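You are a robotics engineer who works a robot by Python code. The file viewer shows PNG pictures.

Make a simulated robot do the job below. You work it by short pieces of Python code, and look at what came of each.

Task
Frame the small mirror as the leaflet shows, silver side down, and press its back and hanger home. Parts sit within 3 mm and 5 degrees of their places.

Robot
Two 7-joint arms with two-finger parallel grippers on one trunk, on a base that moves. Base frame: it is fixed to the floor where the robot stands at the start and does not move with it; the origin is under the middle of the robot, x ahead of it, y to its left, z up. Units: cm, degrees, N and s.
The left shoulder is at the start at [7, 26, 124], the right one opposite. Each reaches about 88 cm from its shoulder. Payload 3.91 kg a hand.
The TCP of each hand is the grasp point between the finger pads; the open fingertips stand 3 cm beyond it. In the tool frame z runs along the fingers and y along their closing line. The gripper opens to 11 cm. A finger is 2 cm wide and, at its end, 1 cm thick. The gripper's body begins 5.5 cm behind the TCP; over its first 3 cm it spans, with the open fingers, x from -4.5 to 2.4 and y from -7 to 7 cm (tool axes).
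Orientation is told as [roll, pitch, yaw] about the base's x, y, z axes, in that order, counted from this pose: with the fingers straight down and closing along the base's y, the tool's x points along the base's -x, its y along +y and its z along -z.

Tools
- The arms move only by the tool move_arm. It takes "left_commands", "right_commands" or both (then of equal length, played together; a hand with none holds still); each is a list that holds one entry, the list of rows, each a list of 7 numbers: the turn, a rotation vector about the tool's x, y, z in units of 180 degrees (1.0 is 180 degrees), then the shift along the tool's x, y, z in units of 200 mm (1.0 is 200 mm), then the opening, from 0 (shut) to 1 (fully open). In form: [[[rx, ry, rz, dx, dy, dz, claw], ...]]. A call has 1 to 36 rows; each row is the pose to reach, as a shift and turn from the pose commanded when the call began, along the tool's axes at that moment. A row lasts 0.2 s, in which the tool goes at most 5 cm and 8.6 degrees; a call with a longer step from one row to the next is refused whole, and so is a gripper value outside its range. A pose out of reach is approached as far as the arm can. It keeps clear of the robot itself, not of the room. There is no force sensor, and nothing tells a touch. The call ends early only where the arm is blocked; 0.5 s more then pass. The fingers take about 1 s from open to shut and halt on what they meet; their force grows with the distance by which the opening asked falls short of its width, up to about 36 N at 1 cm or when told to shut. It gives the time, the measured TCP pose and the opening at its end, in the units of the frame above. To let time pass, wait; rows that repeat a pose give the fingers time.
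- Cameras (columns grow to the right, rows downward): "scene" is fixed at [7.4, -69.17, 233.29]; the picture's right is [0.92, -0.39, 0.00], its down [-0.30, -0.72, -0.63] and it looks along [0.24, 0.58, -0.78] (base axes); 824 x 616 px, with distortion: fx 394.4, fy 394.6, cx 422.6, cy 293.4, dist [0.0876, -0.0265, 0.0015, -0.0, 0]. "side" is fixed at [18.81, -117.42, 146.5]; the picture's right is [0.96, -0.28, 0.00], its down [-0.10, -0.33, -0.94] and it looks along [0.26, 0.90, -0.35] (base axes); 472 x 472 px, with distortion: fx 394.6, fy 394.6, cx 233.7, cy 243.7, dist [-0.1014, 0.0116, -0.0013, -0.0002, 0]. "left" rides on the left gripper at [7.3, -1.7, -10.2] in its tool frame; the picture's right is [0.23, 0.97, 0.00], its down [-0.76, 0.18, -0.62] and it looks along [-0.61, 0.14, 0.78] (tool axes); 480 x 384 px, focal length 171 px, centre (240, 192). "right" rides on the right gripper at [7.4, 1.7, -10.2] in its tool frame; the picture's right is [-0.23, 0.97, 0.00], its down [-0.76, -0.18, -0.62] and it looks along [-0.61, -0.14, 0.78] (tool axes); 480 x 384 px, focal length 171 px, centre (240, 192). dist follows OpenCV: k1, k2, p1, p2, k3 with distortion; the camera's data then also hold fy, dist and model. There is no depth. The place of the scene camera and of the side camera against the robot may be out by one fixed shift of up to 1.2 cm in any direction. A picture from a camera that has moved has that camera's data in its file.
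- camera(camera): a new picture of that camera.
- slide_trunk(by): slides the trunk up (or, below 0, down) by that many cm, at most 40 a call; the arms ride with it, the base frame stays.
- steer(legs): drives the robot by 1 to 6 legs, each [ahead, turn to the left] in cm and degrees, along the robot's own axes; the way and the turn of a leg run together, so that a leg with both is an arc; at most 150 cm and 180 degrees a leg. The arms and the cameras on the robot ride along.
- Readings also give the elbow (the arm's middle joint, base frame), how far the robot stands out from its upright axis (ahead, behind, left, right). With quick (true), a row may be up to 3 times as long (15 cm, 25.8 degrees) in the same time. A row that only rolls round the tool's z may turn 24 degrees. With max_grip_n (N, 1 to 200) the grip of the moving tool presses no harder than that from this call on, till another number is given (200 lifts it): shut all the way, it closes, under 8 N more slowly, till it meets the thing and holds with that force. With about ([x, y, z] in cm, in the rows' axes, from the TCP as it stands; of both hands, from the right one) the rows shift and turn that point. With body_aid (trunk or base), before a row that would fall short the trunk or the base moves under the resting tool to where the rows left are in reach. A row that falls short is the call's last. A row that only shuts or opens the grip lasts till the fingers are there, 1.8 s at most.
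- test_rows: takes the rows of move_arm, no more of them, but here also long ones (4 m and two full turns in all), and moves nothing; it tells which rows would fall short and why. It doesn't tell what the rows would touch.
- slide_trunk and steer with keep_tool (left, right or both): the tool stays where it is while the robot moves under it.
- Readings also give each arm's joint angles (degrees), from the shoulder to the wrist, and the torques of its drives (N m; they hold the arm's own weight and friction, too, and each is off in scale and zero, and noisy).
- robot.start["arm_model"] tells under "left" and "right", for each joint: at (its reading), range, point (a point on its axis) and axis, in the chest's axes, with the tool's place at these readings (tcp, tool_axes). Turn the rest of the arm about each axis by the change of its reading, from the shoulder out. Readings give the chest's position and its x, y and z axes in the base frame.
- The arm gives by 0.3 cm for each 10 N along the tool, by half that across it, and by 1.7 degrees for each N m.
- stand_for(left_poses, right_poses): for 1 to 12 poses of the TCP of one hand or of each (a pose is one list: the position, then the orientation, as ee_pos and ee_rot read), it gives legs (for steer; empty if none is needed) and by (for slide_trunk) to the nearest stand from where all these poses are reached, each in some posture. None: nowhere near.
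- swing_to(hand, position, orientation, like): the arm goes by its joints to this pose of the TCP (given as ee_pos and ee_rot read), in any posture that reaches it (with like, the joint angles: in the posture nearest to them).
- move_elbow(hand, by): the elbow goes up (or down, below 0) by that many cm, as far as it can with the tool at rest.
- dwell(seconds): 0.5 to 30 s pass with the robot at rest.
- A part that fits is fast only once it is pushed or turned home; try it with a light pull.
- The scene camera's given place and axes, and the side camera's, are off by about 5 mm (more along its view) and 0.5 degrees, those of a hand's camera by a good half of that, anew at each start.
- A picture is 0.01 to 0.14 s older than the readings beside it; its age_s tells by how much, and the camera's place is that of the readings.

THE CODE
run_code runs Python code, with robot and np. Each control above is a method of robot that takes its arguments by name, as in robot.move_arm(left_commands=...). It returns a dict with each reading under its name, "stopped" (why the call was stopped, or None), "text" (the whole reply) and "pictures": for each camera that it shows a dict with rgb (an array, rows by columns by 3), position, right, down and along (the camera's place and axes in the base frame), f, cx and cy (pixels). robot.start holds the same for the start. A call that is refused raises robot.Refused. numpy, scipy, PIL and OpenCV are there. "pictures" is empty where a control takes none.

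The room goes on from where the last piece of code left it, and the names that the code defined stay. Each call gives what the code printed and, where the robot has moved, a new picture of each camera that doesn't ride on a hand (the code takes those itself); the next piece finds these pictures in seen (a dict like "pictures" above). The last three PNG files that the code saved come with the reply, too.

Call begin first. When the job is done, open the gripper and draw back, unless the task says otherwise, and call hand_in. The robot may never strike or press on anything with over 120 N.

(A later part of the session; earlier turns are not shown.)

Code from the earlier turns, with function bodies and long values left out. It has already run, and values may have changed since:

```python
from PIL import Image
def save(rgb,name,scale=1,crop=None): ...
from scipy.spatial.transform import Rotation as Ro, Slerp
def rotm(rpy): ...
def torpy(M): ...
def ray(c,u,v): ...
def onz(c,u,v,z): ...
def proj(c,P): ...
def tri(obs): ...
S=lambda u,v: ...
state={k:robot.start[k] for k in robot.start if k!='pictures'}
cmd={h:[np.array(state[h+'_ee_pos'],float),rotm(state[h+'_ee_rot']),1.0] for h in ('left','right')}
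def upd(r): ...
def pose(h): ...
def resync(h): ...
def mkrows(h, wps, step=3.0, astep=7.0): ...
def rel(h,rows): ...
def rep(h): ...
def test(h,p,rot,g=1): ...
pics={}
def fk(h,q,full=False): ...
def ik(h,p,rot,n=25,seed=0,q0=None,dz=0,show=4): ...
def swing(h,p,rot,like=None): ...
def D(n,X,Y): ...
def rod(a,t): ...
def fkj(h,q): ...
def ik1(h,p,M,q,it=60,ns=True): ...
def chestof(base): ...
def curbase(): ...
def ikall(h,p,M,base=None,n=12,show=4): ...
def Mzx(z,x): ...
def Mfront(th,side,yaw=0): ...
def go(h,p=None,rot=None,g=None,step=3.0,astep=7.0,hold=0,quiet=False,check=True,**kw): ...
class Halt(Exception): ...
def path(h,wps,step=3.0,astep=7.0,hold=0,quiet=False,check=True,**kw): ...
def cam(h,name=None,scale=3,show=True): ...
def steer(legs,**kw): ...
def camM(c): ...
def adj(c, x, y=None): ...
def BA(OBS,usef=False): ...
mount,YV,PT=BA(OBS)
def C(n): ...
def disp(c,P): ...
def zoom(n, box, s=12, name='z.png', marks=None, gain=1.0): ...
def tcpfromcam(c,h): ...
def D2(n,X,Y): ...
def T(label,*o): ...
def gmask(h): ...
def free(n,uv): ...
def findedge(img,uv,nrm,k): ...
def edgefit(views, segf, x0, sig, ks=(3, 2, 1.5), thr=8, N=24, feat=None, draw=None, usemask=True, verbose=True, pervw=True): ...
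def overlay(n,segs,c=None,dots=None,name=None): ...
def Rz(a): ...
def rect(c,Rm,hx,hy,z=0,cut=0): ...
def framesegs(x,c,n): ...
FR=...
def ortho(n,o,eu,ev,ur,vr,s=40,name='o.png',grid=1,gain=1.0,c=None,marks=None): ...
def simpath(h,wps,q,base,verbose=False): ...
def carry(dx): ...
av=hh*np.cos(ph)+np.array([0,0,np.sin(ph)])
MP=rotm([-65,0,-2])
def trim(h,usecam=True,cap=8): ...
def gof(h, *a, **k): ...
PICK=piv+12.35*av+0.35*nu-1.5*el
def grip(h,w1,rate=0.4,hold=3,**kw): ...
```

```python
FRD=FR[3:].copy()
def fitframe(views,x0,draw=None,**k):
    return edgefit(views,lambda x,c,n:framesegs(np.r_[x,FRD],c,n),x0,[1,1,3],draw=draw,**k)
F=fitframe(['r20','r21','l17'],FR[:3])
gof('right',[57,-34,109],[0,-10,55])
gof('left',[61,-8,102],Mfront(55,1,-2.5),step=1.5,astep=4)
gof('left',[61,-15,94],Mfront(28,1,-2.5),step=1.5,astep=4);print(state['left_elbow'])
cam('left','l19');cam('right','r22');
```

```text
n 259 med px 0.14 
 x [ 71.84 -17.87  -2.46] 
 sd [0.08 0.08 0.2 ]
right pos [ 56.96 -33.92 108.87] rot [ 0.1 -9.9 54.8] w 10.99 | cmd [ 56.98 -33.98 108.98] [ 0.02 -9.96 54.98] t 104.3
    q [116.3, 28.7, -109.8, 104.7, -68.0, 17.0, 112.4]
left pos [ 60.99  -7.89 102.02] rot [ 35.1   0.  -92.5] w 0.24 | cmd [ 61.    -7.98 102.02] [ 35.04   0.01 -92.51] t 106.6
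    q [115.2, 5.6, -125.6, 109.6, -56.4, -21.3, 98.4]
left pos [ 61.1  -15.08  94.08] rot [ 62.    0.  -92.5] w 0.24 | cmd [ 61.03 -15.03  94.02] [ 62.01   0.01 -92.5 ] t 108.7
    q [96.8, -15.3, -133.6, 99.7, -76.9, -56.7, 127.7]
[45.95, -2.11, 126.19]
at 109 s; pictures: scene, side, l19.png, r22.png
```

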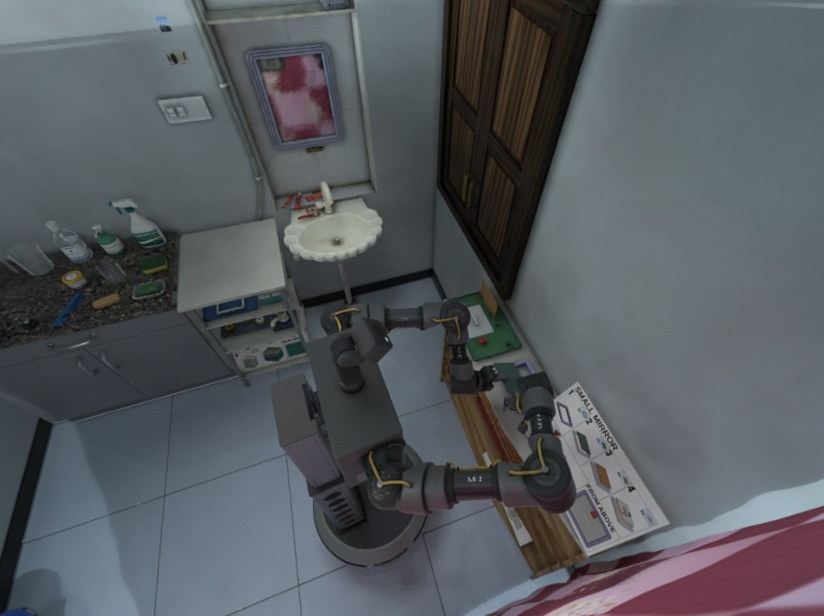

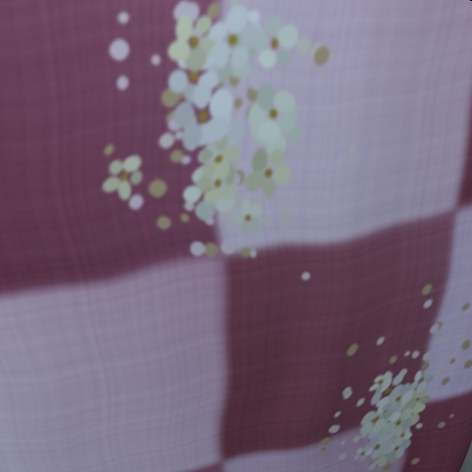

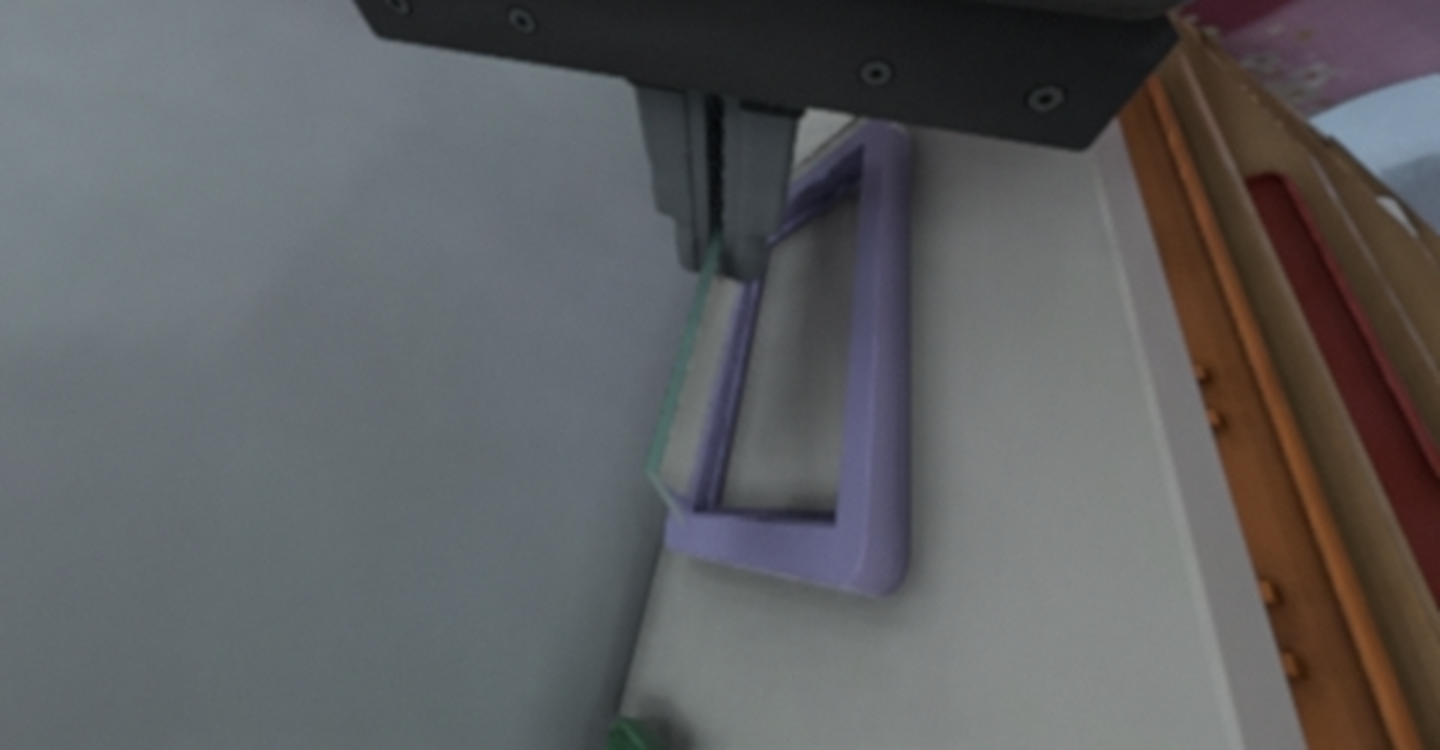

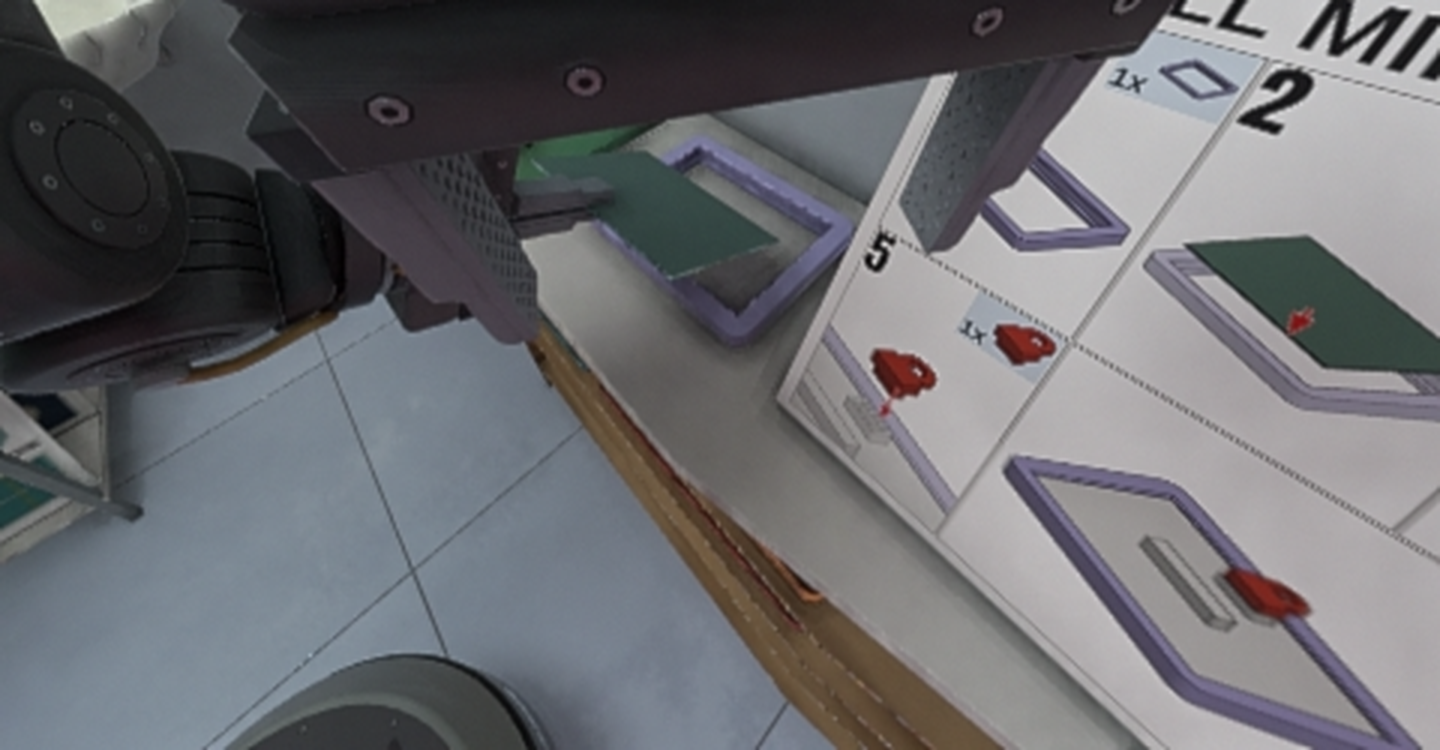

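```python
def elbow(h,by):
    r=upd(robot.move_elbow(hand=h,by=by));print(r['stopped'],state[h+'_elbow'],state[h+'_joint angles']);rep(h)
ikall('left',[62.2,-15.9,86.8],Mfront(10,1,-2.5),n=12)
elbow('left',-8)
gof('left',[61.5,-15.9,91],Mfront(16,1,-2.5),step=1.0,astep=3);print(state['left_elbow'])
gof('right',[67,-22,104],[0,-18,60]);print(state['right_elbow'])
cam('left','l20');cam('right','r23');
```

```text
18 [ 17.  -5. -54.  83.  52. -23. -89.] elbow [22.  4. 89.]
    15 [  76.   -6. -132.   85.  -40.  -91.   81.] elbow [ 46.   4. 113.]
None [46.85, 0.65, 123.69] [91.0, -10.2, -125.5, 98.0, -82.2, -62.3, 121.6]
left pos [ 61.09 -15.1   94.1 ] rot [ 62.    0.1 -92.5] w 0.24 | cmd [ 61.03 -15.03  94.02] [ 62.01   0.01 -92.5 ] t 109.7
Traceback (most recent call last):
  File "code39", line 6, in <module>
    gof('left',[61.5,-15.9,91],Mfront(16,1,-2.5),step=1.0,astep=3);print(state['left_elbow'])
    ~~~^^^^^^^^^^^^^^^^^^^^^^^^^^^^^^^^^^^^^^^^^^^^^^^^^^^^^^^^^^^
  File "code33", line 11, in gof
    q=k.pop('quiet',False);r=go(h,*a,quiet=True,**k);trim(h)
                             ~~^^^^^^^^^^^^^^^^^^^^^
  File "code15", line 7, in go
    return path(h,[(p,M,g)],step,astep,hold,quiet,check,**kw)
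  File "code15", line 15, in path
    if 'fall short' in tr['text'] and 'no row' not in tr['text'].lower(): raise Halt(tr['text'])
                                                                          ^^^^^^^^^^^^^^^^^^^^^^
Halt: left hand would fall short: row 4 (row 4: joint 2, 3, 5 at its end (1 is at the shoulder); short by 0.6 cm and 2.0 degrees; another posture of the arm reaches the last pose; with body_aid the robot looks for a place from which the rows are in reach)
at 110 s; pictures: scene, side
```

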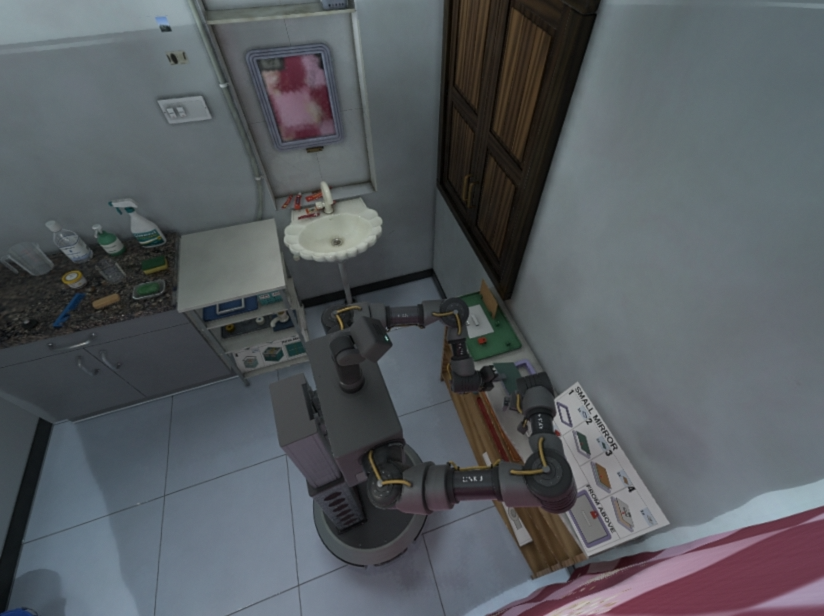

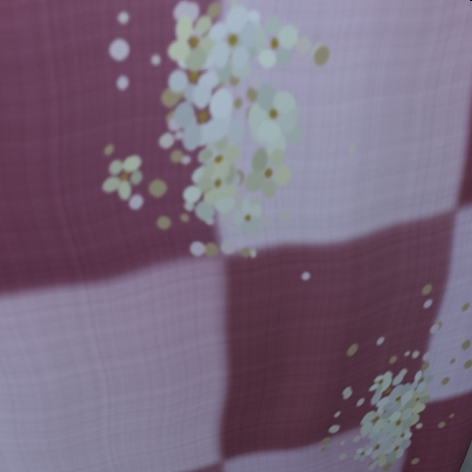

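```python
def nulltrace(h,p,M,q,base=None,n=14,sgn=1,stepd=8):
    cp,Cc=chestof(curbase() if base is None else base);pl=Cc.T@(np.array(p)-cp);Ml=Cc.T@M;q=np.array(q,float);prev=None;out=[]
    def solve(q):
        for k in range(25):
            pp,MM,J,P=fkj(h,q);e=np.r_[pl-pp,20*Ro.from_matrix(Ml@MM.T).as_rotvec()];dq=np.degrees(J.T@np.linalg.solve(J@J.T+.1*np.eye(6),e));q=q+dq*min(1,15/(np.abs(dq).max()+1e-9))
        return q,J,P
    for i in range(n):
        q,J,P=solve(q);v=np.linalg.svd(J)[2][-1]
        if prev is None:
            if (fkj(h,q+v)[3][3][2]-P[3][2])*sgn>0: v=-v
        elif v@prev<0: v=-v
        prev=v;out.append((q.copy(),cp+Cc@P[3]));q=q+v*stepd
    return out
for p,th in [([61,-15,94],28),([63,-12,96],38),([64,-10,97],45),([64,-15,94],28)]:
    print(p,th)
    for q,e in nulltrace('left',p,Mfront(th,1,-2.5),state['left_joint angles'],n=10,stepd=14): print('  ',np.round(q),np.round(e))
```

```text
[61, -15, 94] 28
   [  91.  -10. -126.   98.  -80.  -62.  120.] [ 47.   1. 124.]
   [  86.   -5. -117.   97.  -85.  -67.  114.] [ 47.   4. 121.]
   [  81.   -2. -109.   96.  -89.  -72.  108.] [ 47.   6. 118.]
   [  75.    1. -100.   95.  -92.  -78.  101.] [ 46.   7. 114.]
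   [ 70.   3. -92.  95. -92. -82.  93.] [ 45.   9. 112.]
   [ 66.   4. -87.  96. -88. -85.  84.] [ 45.  10. 110.]
   [ 65.   6. -84.  97. -81. -87.  74.] [ 44.  11. 109.]
   [ 64.   8. -84.  99. -71. -87.  64.] [ 44.  12. 108.]
   [ 63.  10. -84. 100. -61. -87.  55.] [ 44.  13. 108.]
   [ 63.  11. -86. 102. -51. -87.  46.] [ 43.  14. 108.]
[63, -12, 96] 38
   [  98.    0. -123.  101.  -65.  -50.  101.] [ 47.   7. 128.]
   [  92.    4. -114.  100.  -71.  -54.   96.] [ 48.   9. 125.]
   [  86.    6. -105.   99.  -76.  -58.   91.] [ 48.  11. 121.]
   [ 80.   8. -95.  99. -81. -63.  86.] [ 47.  12. 118.]
   [ 74.   9. -86.  98. -86. -67.  81.] [ 46.  13. 115.]
   [ 68.   9. -77.  97. -90. -72.  76.] [ 45.  13. 111.]
   [ 62.   8. -67.  96. -94. -77.  70.] [ 44.  12. 108.]
   [ 56.   7. -58.  96. -97. -82.  63.] [ 42.  12. 105.]
   [ 52.   5. -51.  96. -95. -85.  55.] [ 41.  11. 103.]
   [ 49.   5. -48.  97. -89. -87.  46.] [ 40.  11. 102.]
[64, -10, 97] 45
   [ 100.    5. -121.  101.  -60.  -40.   92.] [ 47.  10. 130.]
   [  95.    8. -112.  100.  -67.  -44.   88.] [ 48.  12. 127.]
   [  89.   10. -103.   99.  -73.  -48.   84.] [ 47.  14. 123.]
   [ 83.  12. -94.  98. -79. -52.  80.] [ 47.  15. 120.]
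   [ 77.  12. -84.  97. -85. -56.  76.] [ 47.  15. 117.]
   [ 71.  12. -75.  96. -91. -61.  73.] [ 46.  14. 114.]
   [ 66.  10. -65.  94. -97. -66.  70.] [ 45.  14. 110.]
   [  61.    8.  -56.   93. -103.  -71.   68.] [ 44.  12. 108.]
   [  57.    4.  -48.   91. -111.  -77.   67.] [ 43.  10. 106.]
   [  54.    1.  -41.   89. -120.  -81.   69.] [ 42.   8. 104.]
[64, -15, 94] 28
   [  92.   -7. -127.   93.  -67.  -61.  106.] [ 47.   3. 124.]
   [  88.   -3. -119.   93.  -68.  -65.   98.] [ 47.   5. 122.]
   [  83.    1. -111.   93.  -69.  -70.   89.] [ 47.   8. 119.]
   [  79.    4. -104.   94.  -66.  -74.   79.] [ 47.  10. 117.]
   [ 75.   7. -99.  94. -62. -77.  69.] [ 46.  11. 114.]
   [ 72.   9. -95.  95. -55. -79.  59.] [ 46.  13. 113.]
   [ 69.  10. -93.  96. -47. -81.  48.] [ 45.  14. 111.]
   [ 68.  12. -92.  97. -37. -81.  38.] [ 45.  15. 110.]
   [ 66.  13. -92.  98. -28. -82.  28.] [ 44.  15. 109.]
   [ 65.  14. -93.  99. -17. -82.  19.] [ 44.  16. 109.]
at 110 s; pictures: none, as the robot has not moved
```

```python
gof('left',[64.5,-15,94.5],Mfront(28,1,-2.5),step=1.0,astep=3)
elbow('left',-10)
gof('left',[62.5,-15.9,91],Mfront(16,1,-2.5),step=1.0,astep=3);print(state['left_elbow'])
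gof('right',[67,-22,104],[0,-18,60]);print(state['right_elbow'])
cam('left','l20');cam('right','r23');
```

```text
left pos [ 64.5  -14.91  94.49] rot [ 62.    0.  -92.5] w 0.24 | cmd [ 64.51 -14.98  94.5 ] [ 61.99  -0.   -92.5 ] t 110.9
    q [92.7, -6.8, -125.8, 93.8, -67.2, -60.8, 105.1]
None [46.74, 11.01, 115.02] [75.7, 6.1, -98.5, 94.4, -64.5, -76.4, 71.7]
left pos [ 64.46 -14.87  94.5 ] rot [ 62.    0.1 -92.6] w 0.24 | cmd [ 64.51 -14.98  94.5 ] [ 61.99  -0.   -92.5 ] t 112.2
left pos [ 62.46 -15.84  91.12] rot [ 73.7  -0.1 -92.4] w 0.24 | cmd [ 62.49 -15.89  91.03] [ 73.94  -0.03 -92.49] t 113.7
    q [76.5, 0.0, -117.1, 92.3, -51.0, -88.3, 77.7]
[46.56, 6.98, 114.35]
right pos [ 67.09 -21.99 104.04] rot [  0.  -17.7  59.8] w 10.99 | cmd [ 67.02 -21.99 104.01] [  0.01 -17.92  59.95] t 115.6
    q [105.6, 10.7, -112.0, 75.5, -56.9, 17.3, 100.4]
[46.86, -46.13, 133.64]
at 116 s; pictures: scene, side, l20.png, r23.png
```

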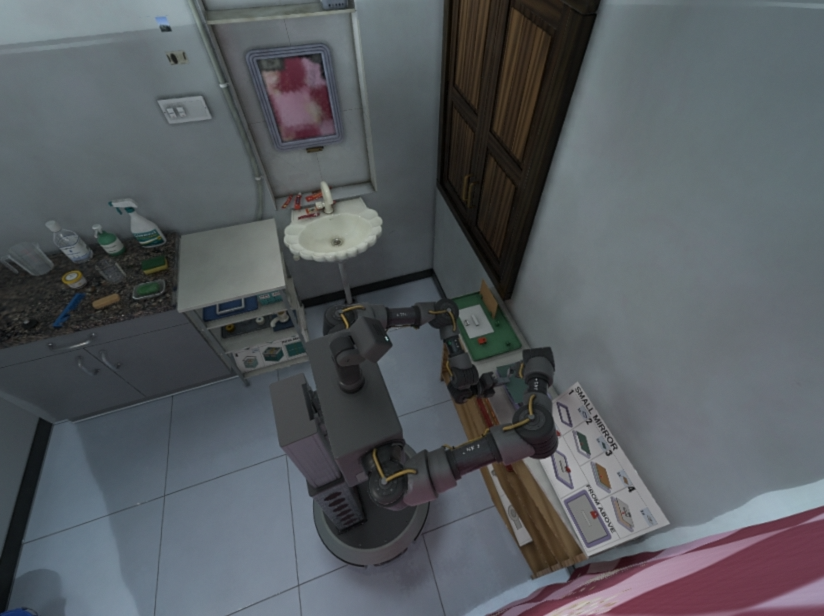

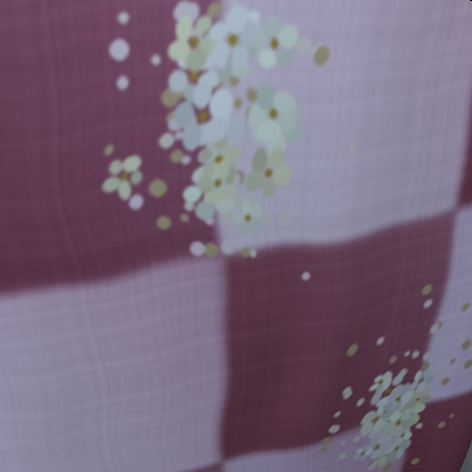

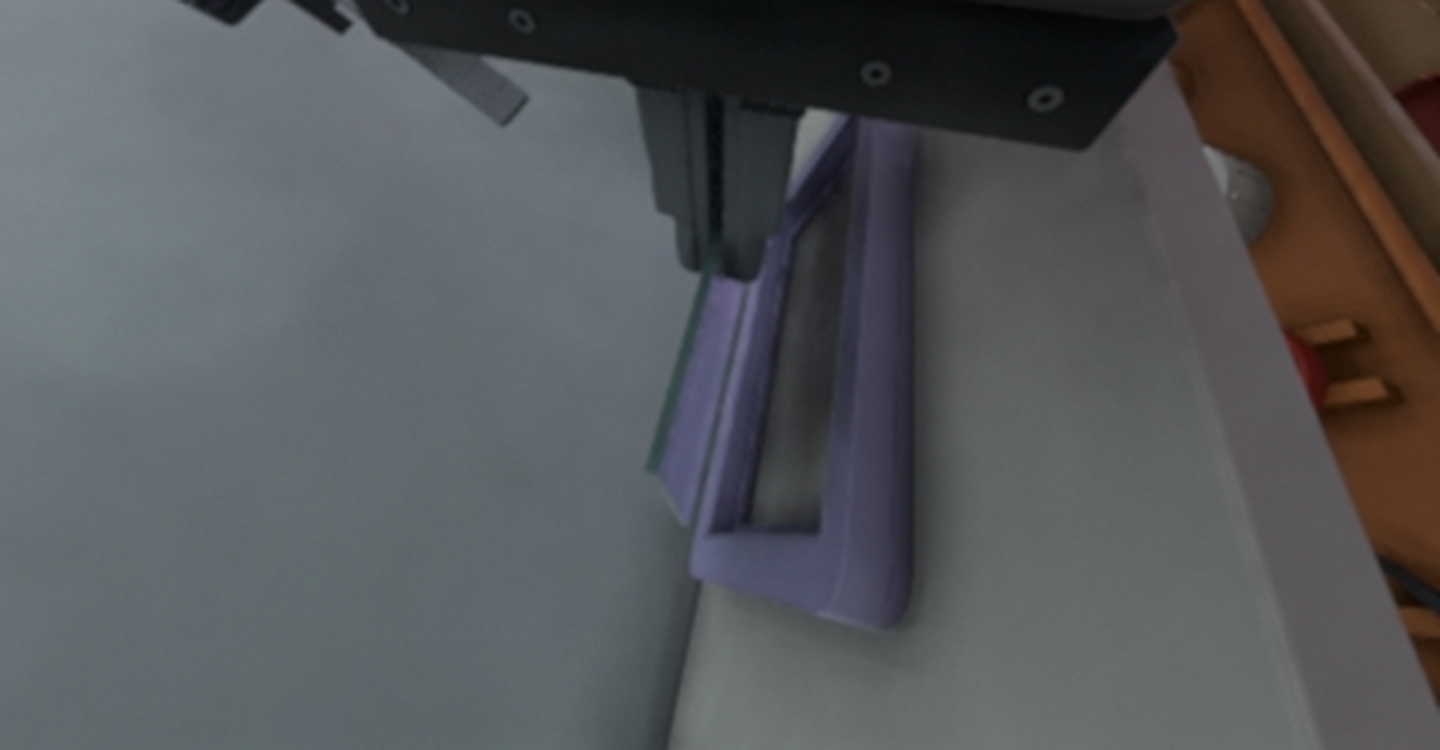

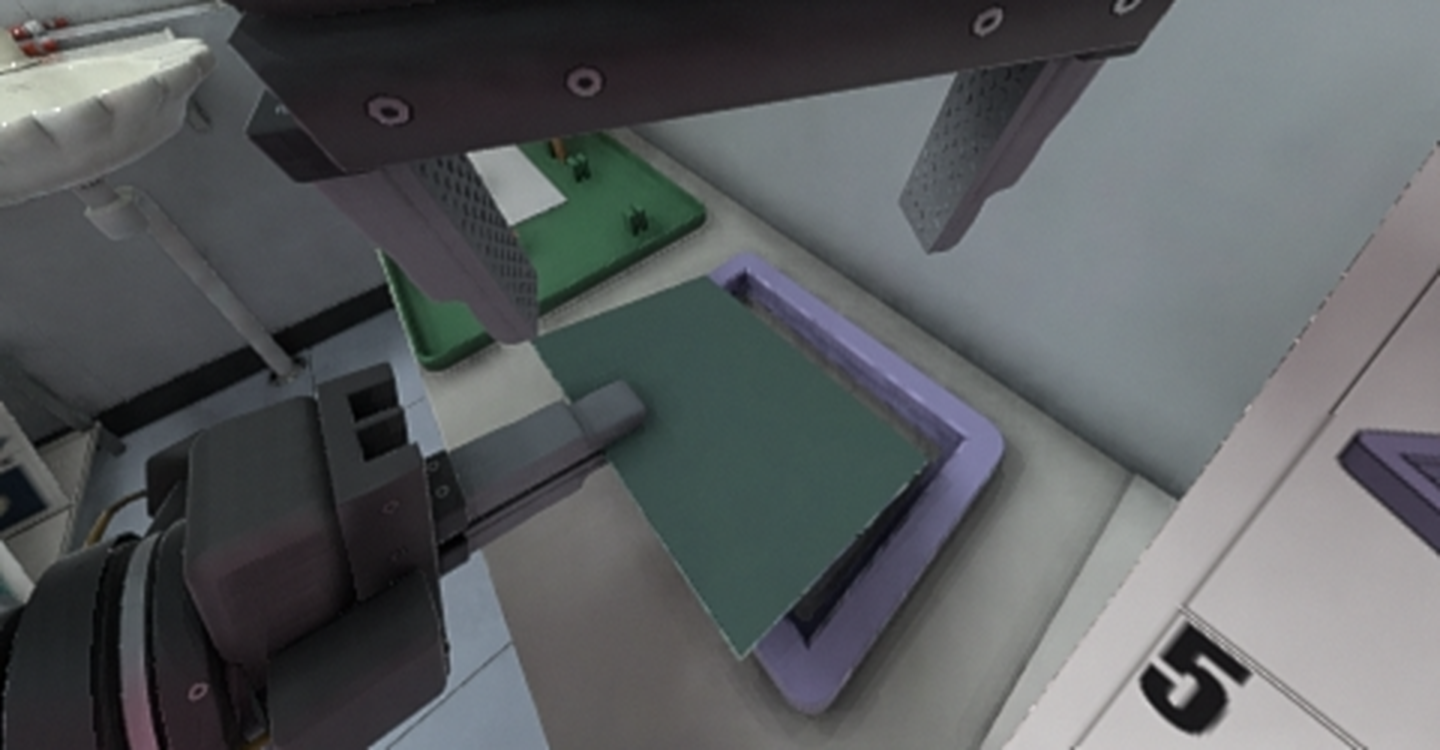

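```python
gof('right',[71,-15,102],[0,-18,88]);cam('right','r24')
gof('right',[72,-14,104],[0,-15,35]);cam('right','r25',show=False)
# plate pose: centre of its top face, and [tilt, roll, yaw]; local x runs to the far edge, y along the long side
def plateR(t,r,y): return Rz(y)@Ro.from_euler('y',t,degrees=True).as_matrix()@Ro.from_euler('x',r,degrees=True).as_matrix()
def seen_clear(c,s,Pc,Rm,hx,hy):
    # parameter range of the segment that is not hidden by the plate
    ts=np.linspace(0,1,41);P=s[0]+ts[:,None]*(s[1]-s[0]);o=Rm.T@(c['position']-Pc);d=(P-c['position'])@Rm;k=-o[2]/d[:,2];Q=o+k[:,None]*d
    hid=(k<1)&(np.abs(Q[:,0])<hx+.45)&(np.abs(Q[:,1])<hy+.45);best=(0,0);i=0
    while i<41:
        j=i
        while j<41 and not hid[j]: j+=1
        if j-i>best[1]-best[0]: best=(i,j)
        i=j+1
    return None if best[1]-best[0]<6 else (ts[best[0]],ts[best[1]-1])
def fitboth(views,F0,P0,dims,dsig=0.001,draw=None,th=0.25,psig=(1,1,1,3,3,3),ks=(4,2,1.5),skipnear=False):
    P0=np.array(P0,float);vis={}
    for n in views:
        c=adj(pics[n],mount[n[0]]);vis[n]=[None if s is None else seen_clear(c,s,P0[:3],plateR(*P0[3:]),*dims) for s in framesegs(np.r_[F0,FRD],c,n)]
    def segs(x,c,n):
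        out=[]
        for s,v in zip(framesegs(np.r_[x[:3],FRD],c,n),vis[n]):
            out.append(None if (s is None or v is None) else (s[0]+v[0]*(s[1]-s[0]),s[0]+v[1]*(s[1]-s[0])))
        rr=rect(x[3:6],plateR(*x[6:9]),x[9],x[10],0,0.4)
        if skipnear: rr[1]=None
        return out+rr
    x=edgefit(views,segs,np.r_[F0,P0,dims],[1,1,3]+list(psig)+[dsig,dsig],draw=draw,ks=ks)
    Fx=x[:3];Rf=Rz(Fx[2]);Rm=plateR(*x[6:9])
    for nm,a,b in (('far-left',1,1),('far-right',1,-1),('near-left',-1,1),('near-right',-1,-1)):
        print('  ',nm,Rf.T@(x[3:6]+Rm@np.array([a*x[9],b*x[10],0])-[Fx[0],Fx[1],0]))
    return x
p,M=cmd['left'][0],cmd['left'][1]
Pc=p+M@np.array([-1.5,0.13,0.9+5.7])
X=fitboth(['r23','r24','r25'],F,np.r_[Pc,16,0,-2.5],(5.7,7.9),dsig=0.2,draw=['r23','r25'])
print('in tool',M.T@(X[3:6]-p),np.degrees(Ro.from_matrix(plateR(16,0,-2.5).T@plateR(*X[6:9])).as_rotvec()))
```

```text
right pos [ 71.04 -15.04 101.99] rot [ -0.2 -17.8  88. ] w 10.99 | cmd [ 70.98 -15.02 101.99] [ -0.05 -17.95  88.  ] t 117.2
    q [101.6, -9.4, -127.9, 40.6, -50.0, 45.6, 68.6]
right pos [ 71.92 -13.9  104.  ] rot [ -0.1 -15.   35.1] w 10.99 | cmd [ 72.   -13.97 104.  ] [ -0.02 -15.01  35.02] t 119.6
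    q [101.4, -12.4, -114.9, 38.5, -65.8, 23.2, 112.4]
n 499 med px 0.13 
 x [ 71.81 -17.98  -2.36  68.82 -17.7   89.11  15.51  -0.16  -2.3    5.8    8.07] 
 sd [0.07 0.08 0.13 0.07 0.07 0.08 0.35 0.28 0.14 0.03 0.03]
   far-left [ 2.57  8.23 87.54]
   far-right [ 2.6  -7.9  87.59]
   near-left [-8.6   8.22 90.64]
   near-right [-8.57 -7.92 90.69]
in tool [-1.53 -0.07  6.68] [-0.21 -0.49  0.19]
at 120 s; pictures: scene, side, r24.png, r23_o.png, r25_o.png
```

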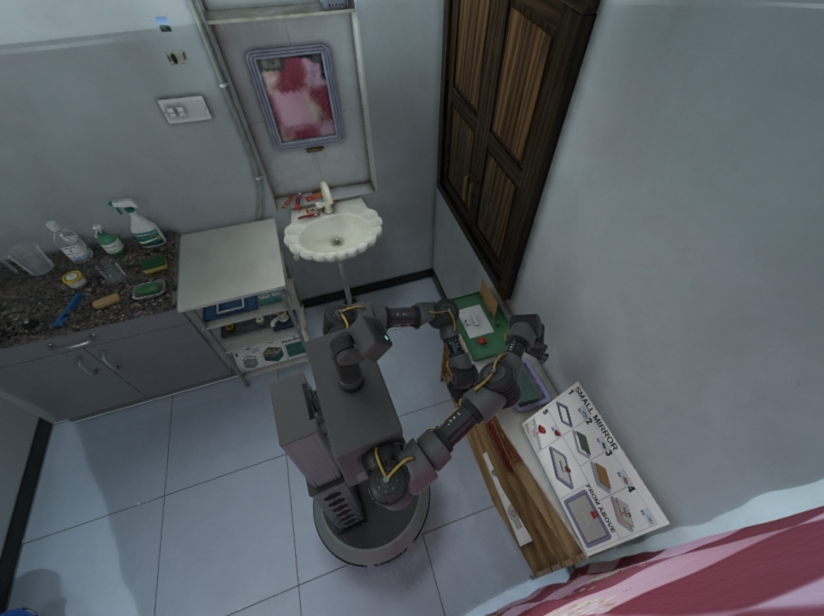

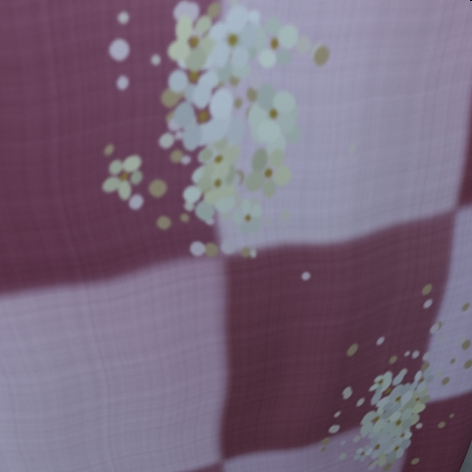

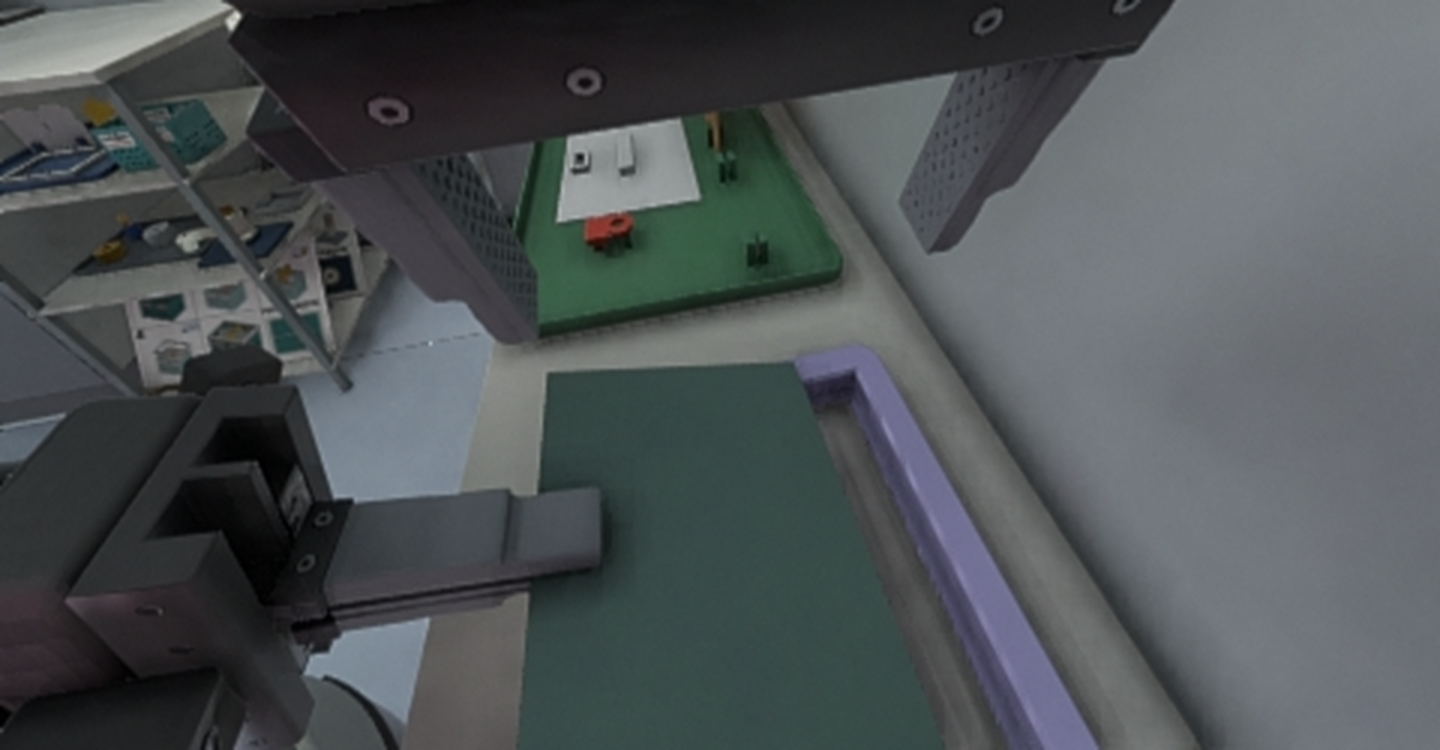

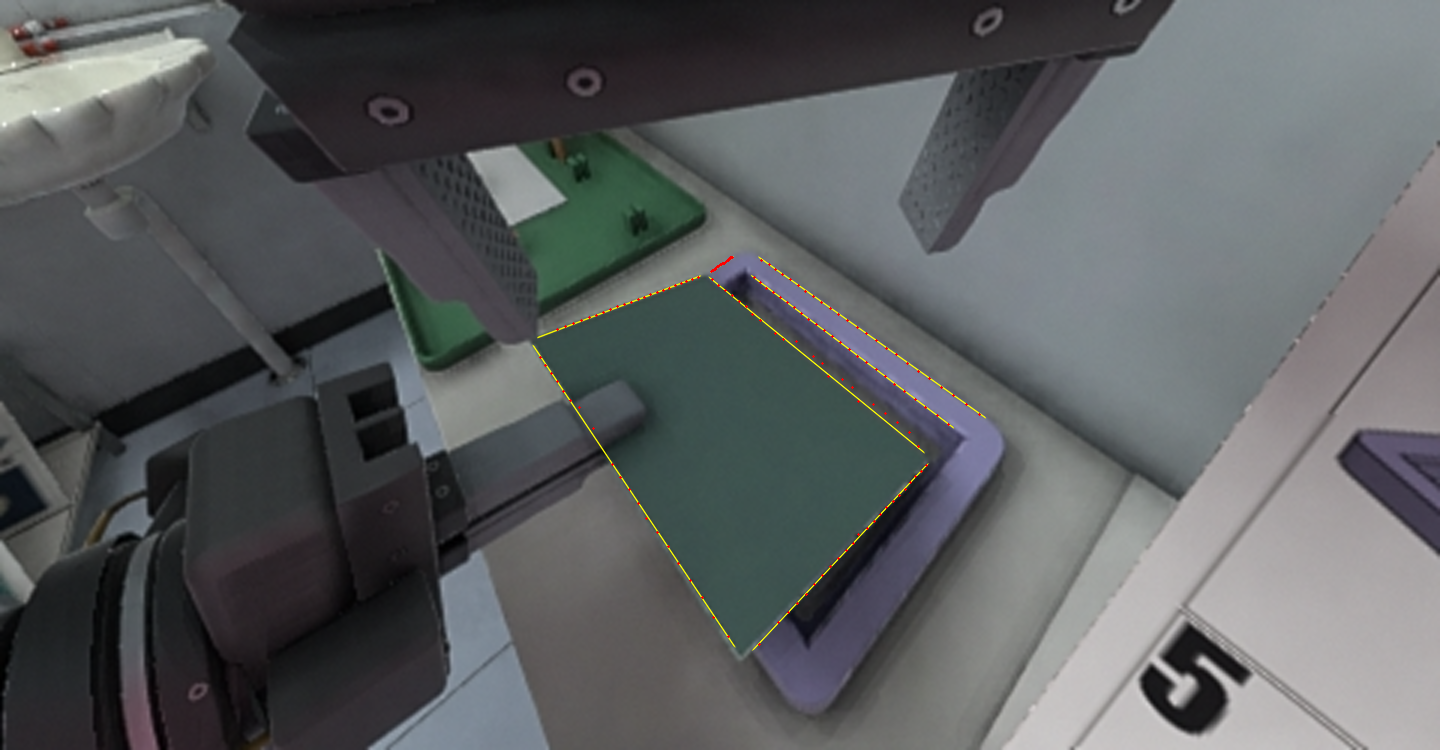

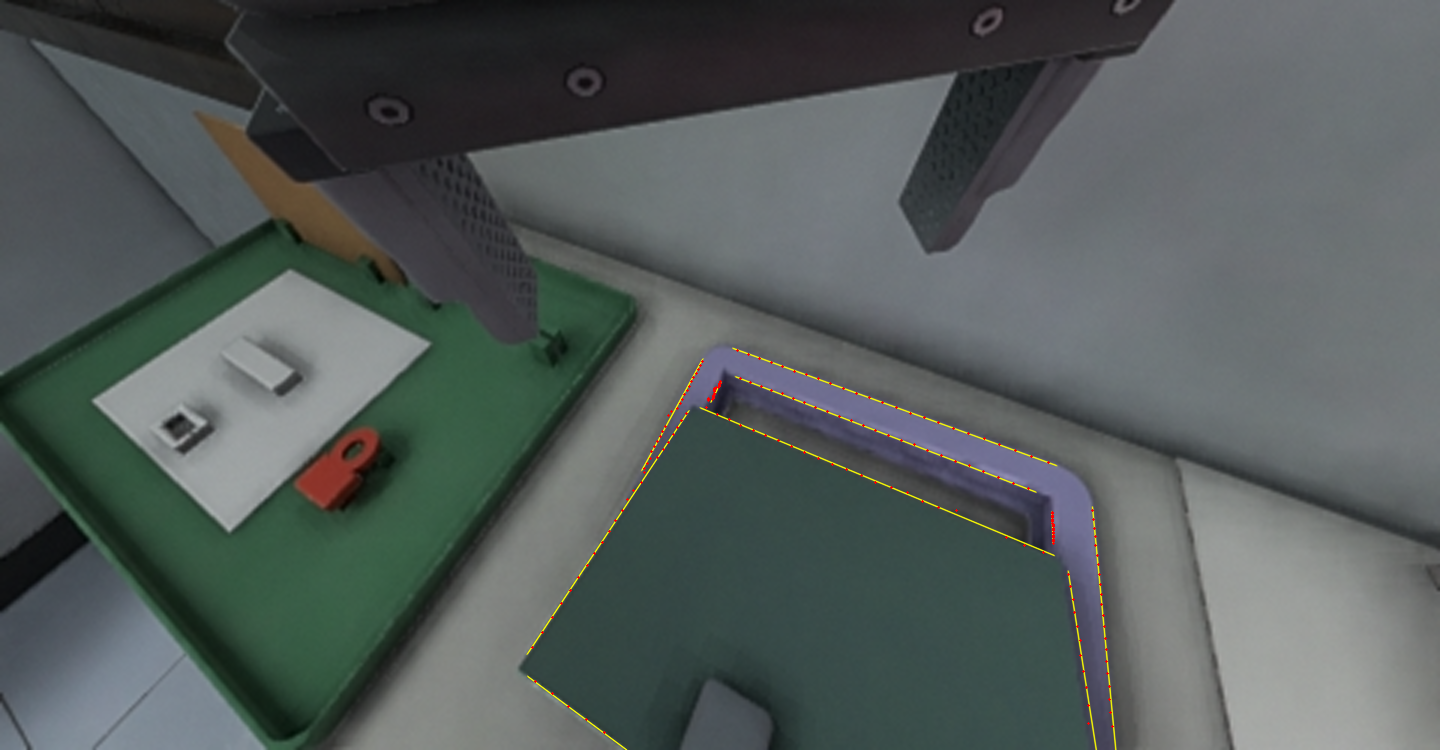

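```python
for n,pp in (('r12',[(700,120),(560,335),(445,520)]),('r11',[(595,220),(597,700)]),('r10',[(345,345),(595,740)]),('r20',[(660,480),(830,740)])):
    print(n,[onz(adj(pics[n],mount['r']),480-X_/3,250-Y_/3,83.87) for X_,Y_ in pp])
F=np.array([71.82,-17.95,-2.40])
HOLD={'pt':np.array([-1.53,-0.15,12.43]),'yaw':0.15,'lean':0.0}
def fpose(u,v,z,th):
    M=Mfront(th,1,F[2]-HOLD['yaw'])@Ro.from_euler('y',HOLD['lean'],degrees=True).as_matrix()
    P=np.array([F[0],F[1],z])+Rz(F[2])@np.array([u,v,0]);return P-M@HOLD['pt'],M
print(fpose(1.6,0,84.6,9.5))
test('left',*fpose(1.6,0,84.6,9.5),g=0)
gof('left',*fpose(1.7,0,86.1,14),step=0.6,astep=1.5)
gof('right',[74,-17,100],[0,-12,10]);cam('right','r26');cam('left','l21');
```

```text
r12 [array([58.15, -1.27, 83.87]), array([ 56.77, -19.18,  83.87]), array([ 56.25, -29.17,  83.87])]
r11 [array([58.22, -1.95, 83.87]), array([ 56.42, -26.62,  83.87])]
r10 [array([58.53, -0.41, 83.87]), array([ 56.64, -24.12,  83.87])]
r20 [array([59.36, -0.63, 83.87]), array([ 56.7 , -19.63,  83.87])]
(array([ 61.26, -15.94,  86.8 ]), array([[ 0.04,  0.16,  0.99],
       [ 1.  , -0.01, -0.04],
       [ 0.  ,  0.99, -0.17]]))
every row is in reach
left pos [ 61.46 -16.02  89.19] rot [ 76.    0.1 -92.4] w 0.24 | cmd [ 61.56 -15.97  89.25] [ 76.     0.03 -92.52] t 120.9
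    q [75.2, -2.1, -121.2, 90.6, -50.0, -91.1, 80.4]
right pos [ 73.91 -17.    99.93] rot [  0.  -11.8  10.2] w 10.99 | cmd [ 73.99 -16.98  99.98] [  0.   -11.95  10.04] t 122.3
    q [96.0, -20.6, -136.9, 21.8, -61.7, 39.4, 135.3]
at 122 s; pictures: scene, side, r26.png, l21.png
```

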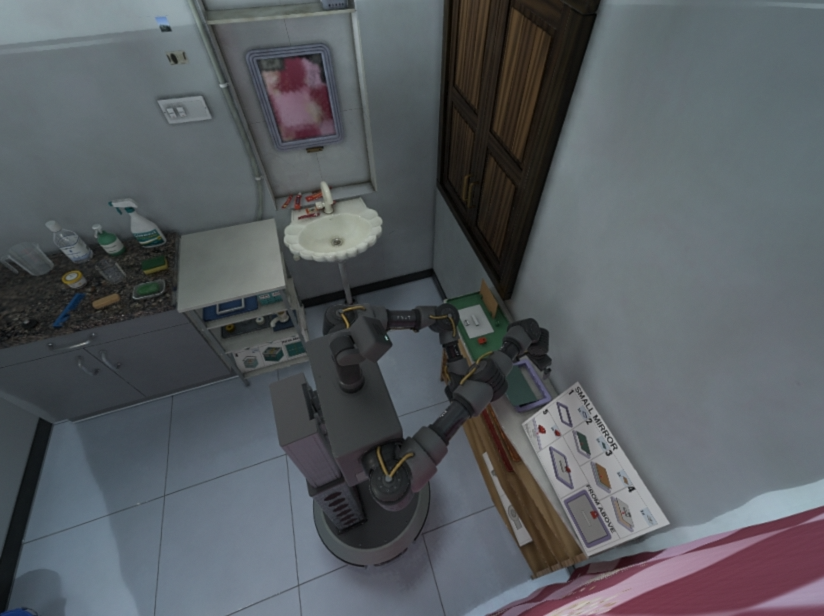

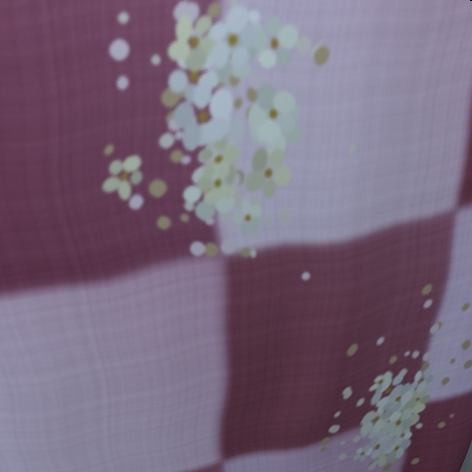

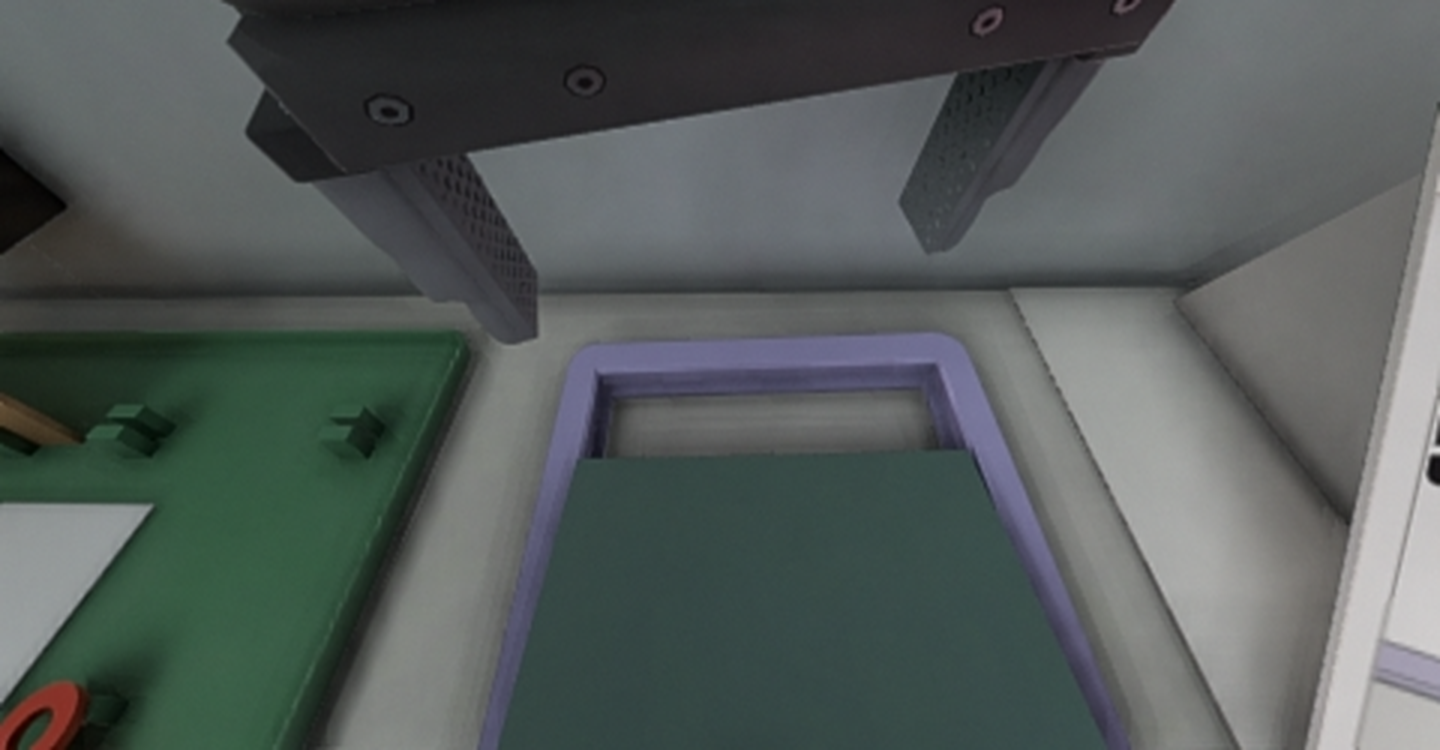

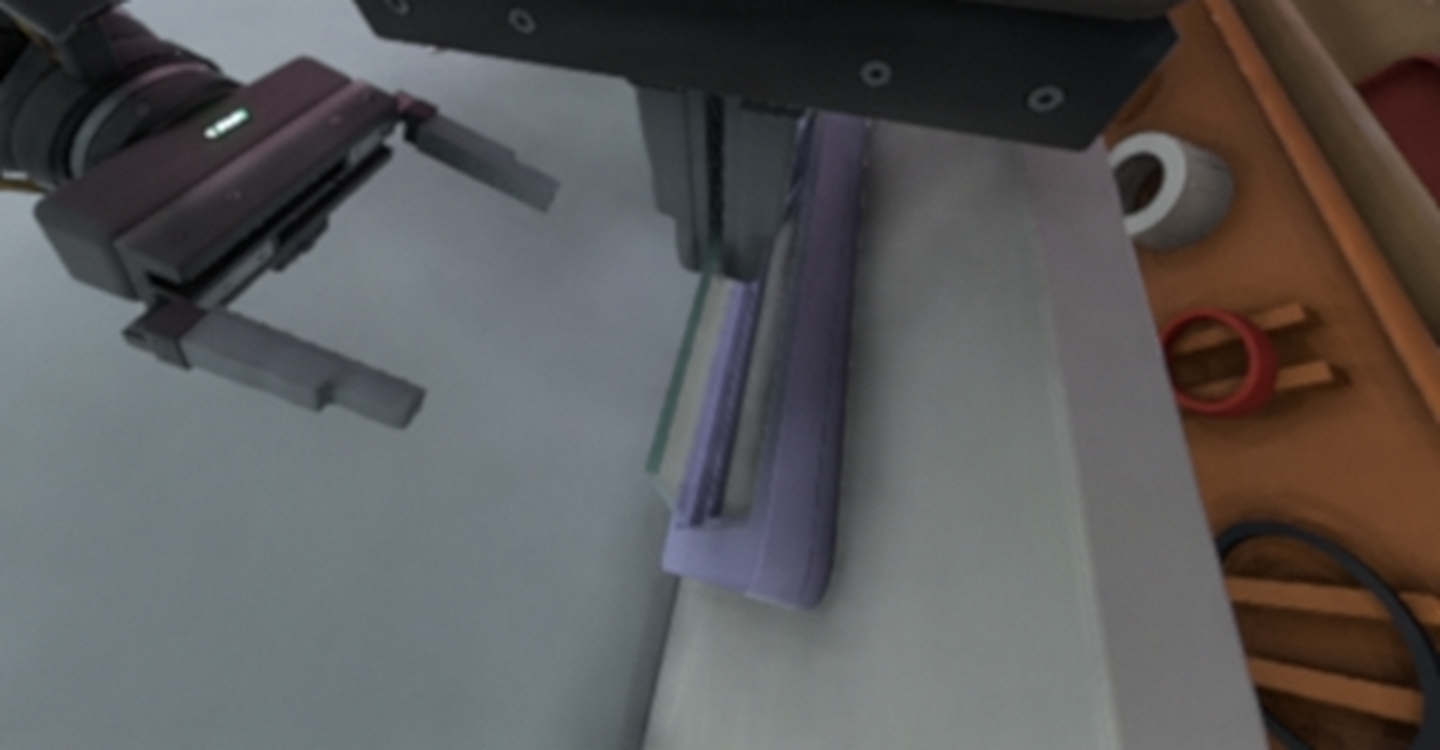

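```python
def platenow():
    p,M=cmd['left'][0],cmd['left'][1];Rm=np.stack([M[:,2],M[:,0],M[:,1]],1)@Ro.from_euler('z',HOLD['yaw']+HOLD['lean']*0,degrees=True).as_matrix()
    c=p+M@HOLD['pt']-Rm[:,0]*5.75+Rm[:,2]*0.28;e=Ro.from_matrix(Rm).as_euler('ZYX',degrees=True);return np.r_[c,e[1],e[2],e[0]]
print(platenow())
X=fitboth(['r26'],F,platenow(),(5.75,7.97),dsig=0.1,psig=(.3,.3,.1,.3,.3,1),skipnear=True,ks=(2,1.5))
go('left',*fpose(1.7,0,85.55,14),step=0.2,astep=1);cam('right','r27',show=False)
X=fitboth(['r27'],F,platenow(),(5.75,7.97),dsig=0.1,psig=(.3,.3,.1,.3,.3,1),skipnear=True,ks=(2,1.5))
Image.fromarray(np.hstack([zoom('r27',(510,360,690,600),10,None,None,1.6),zoom('r27',(890,360,1070,600),10,None,None,1.6)])).save('z.png')
```

```text
[ 68.   -17.8   87.76  14.     0.07  -2.36]
n 198 med px 0.12 
 x [ 71.79 -17.88  -2.35  67.93 -17.79  87.79  13.83   0.08  -2.5    5.74   8.14] 
 sd [0.08 0.07 0.15 0.12 0.08 0.1  0.35 0.27 0.24 0.1  0.04]
   far-left [ 1.74  8.06 86.43]
   far-right [ 1.69 -8.21 86.41]
   near-left [-9.4   8.09 89.17]
   near-right [-9.45 -8.19 89.15]
left pos [ 61.63 -15.87  88.65] rot [ 76.    0.1 -92.4] w 0.24 | cmd [ 61.57 -15.96  88.7 ] [ 76.     0.   -92.55] t 123.3
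    q [75.3, -2.6, -122.3, 90.0, -49.4, -90.7, 81.0]
n 200 med px 0.16 
 x [ 71.8  -17.83  -2.23  67.96 -17.81  87.24  14.03   0.48  -2.01   5.73   8.15] 
 sd [0.08 0.07 0.15 0.12 0.08 0.1  0.29 0.52 0.33 0.1  0.04]
   far-left [ 1.71  8.05 85.92]
   far-right [ 1.74 -8.26 85.79]
   near-left [-9.42  8.   88.7 ]
   near-right [-9.38 -8.3  88.57]
at 123 s; pictures: scene, side, z.png
```

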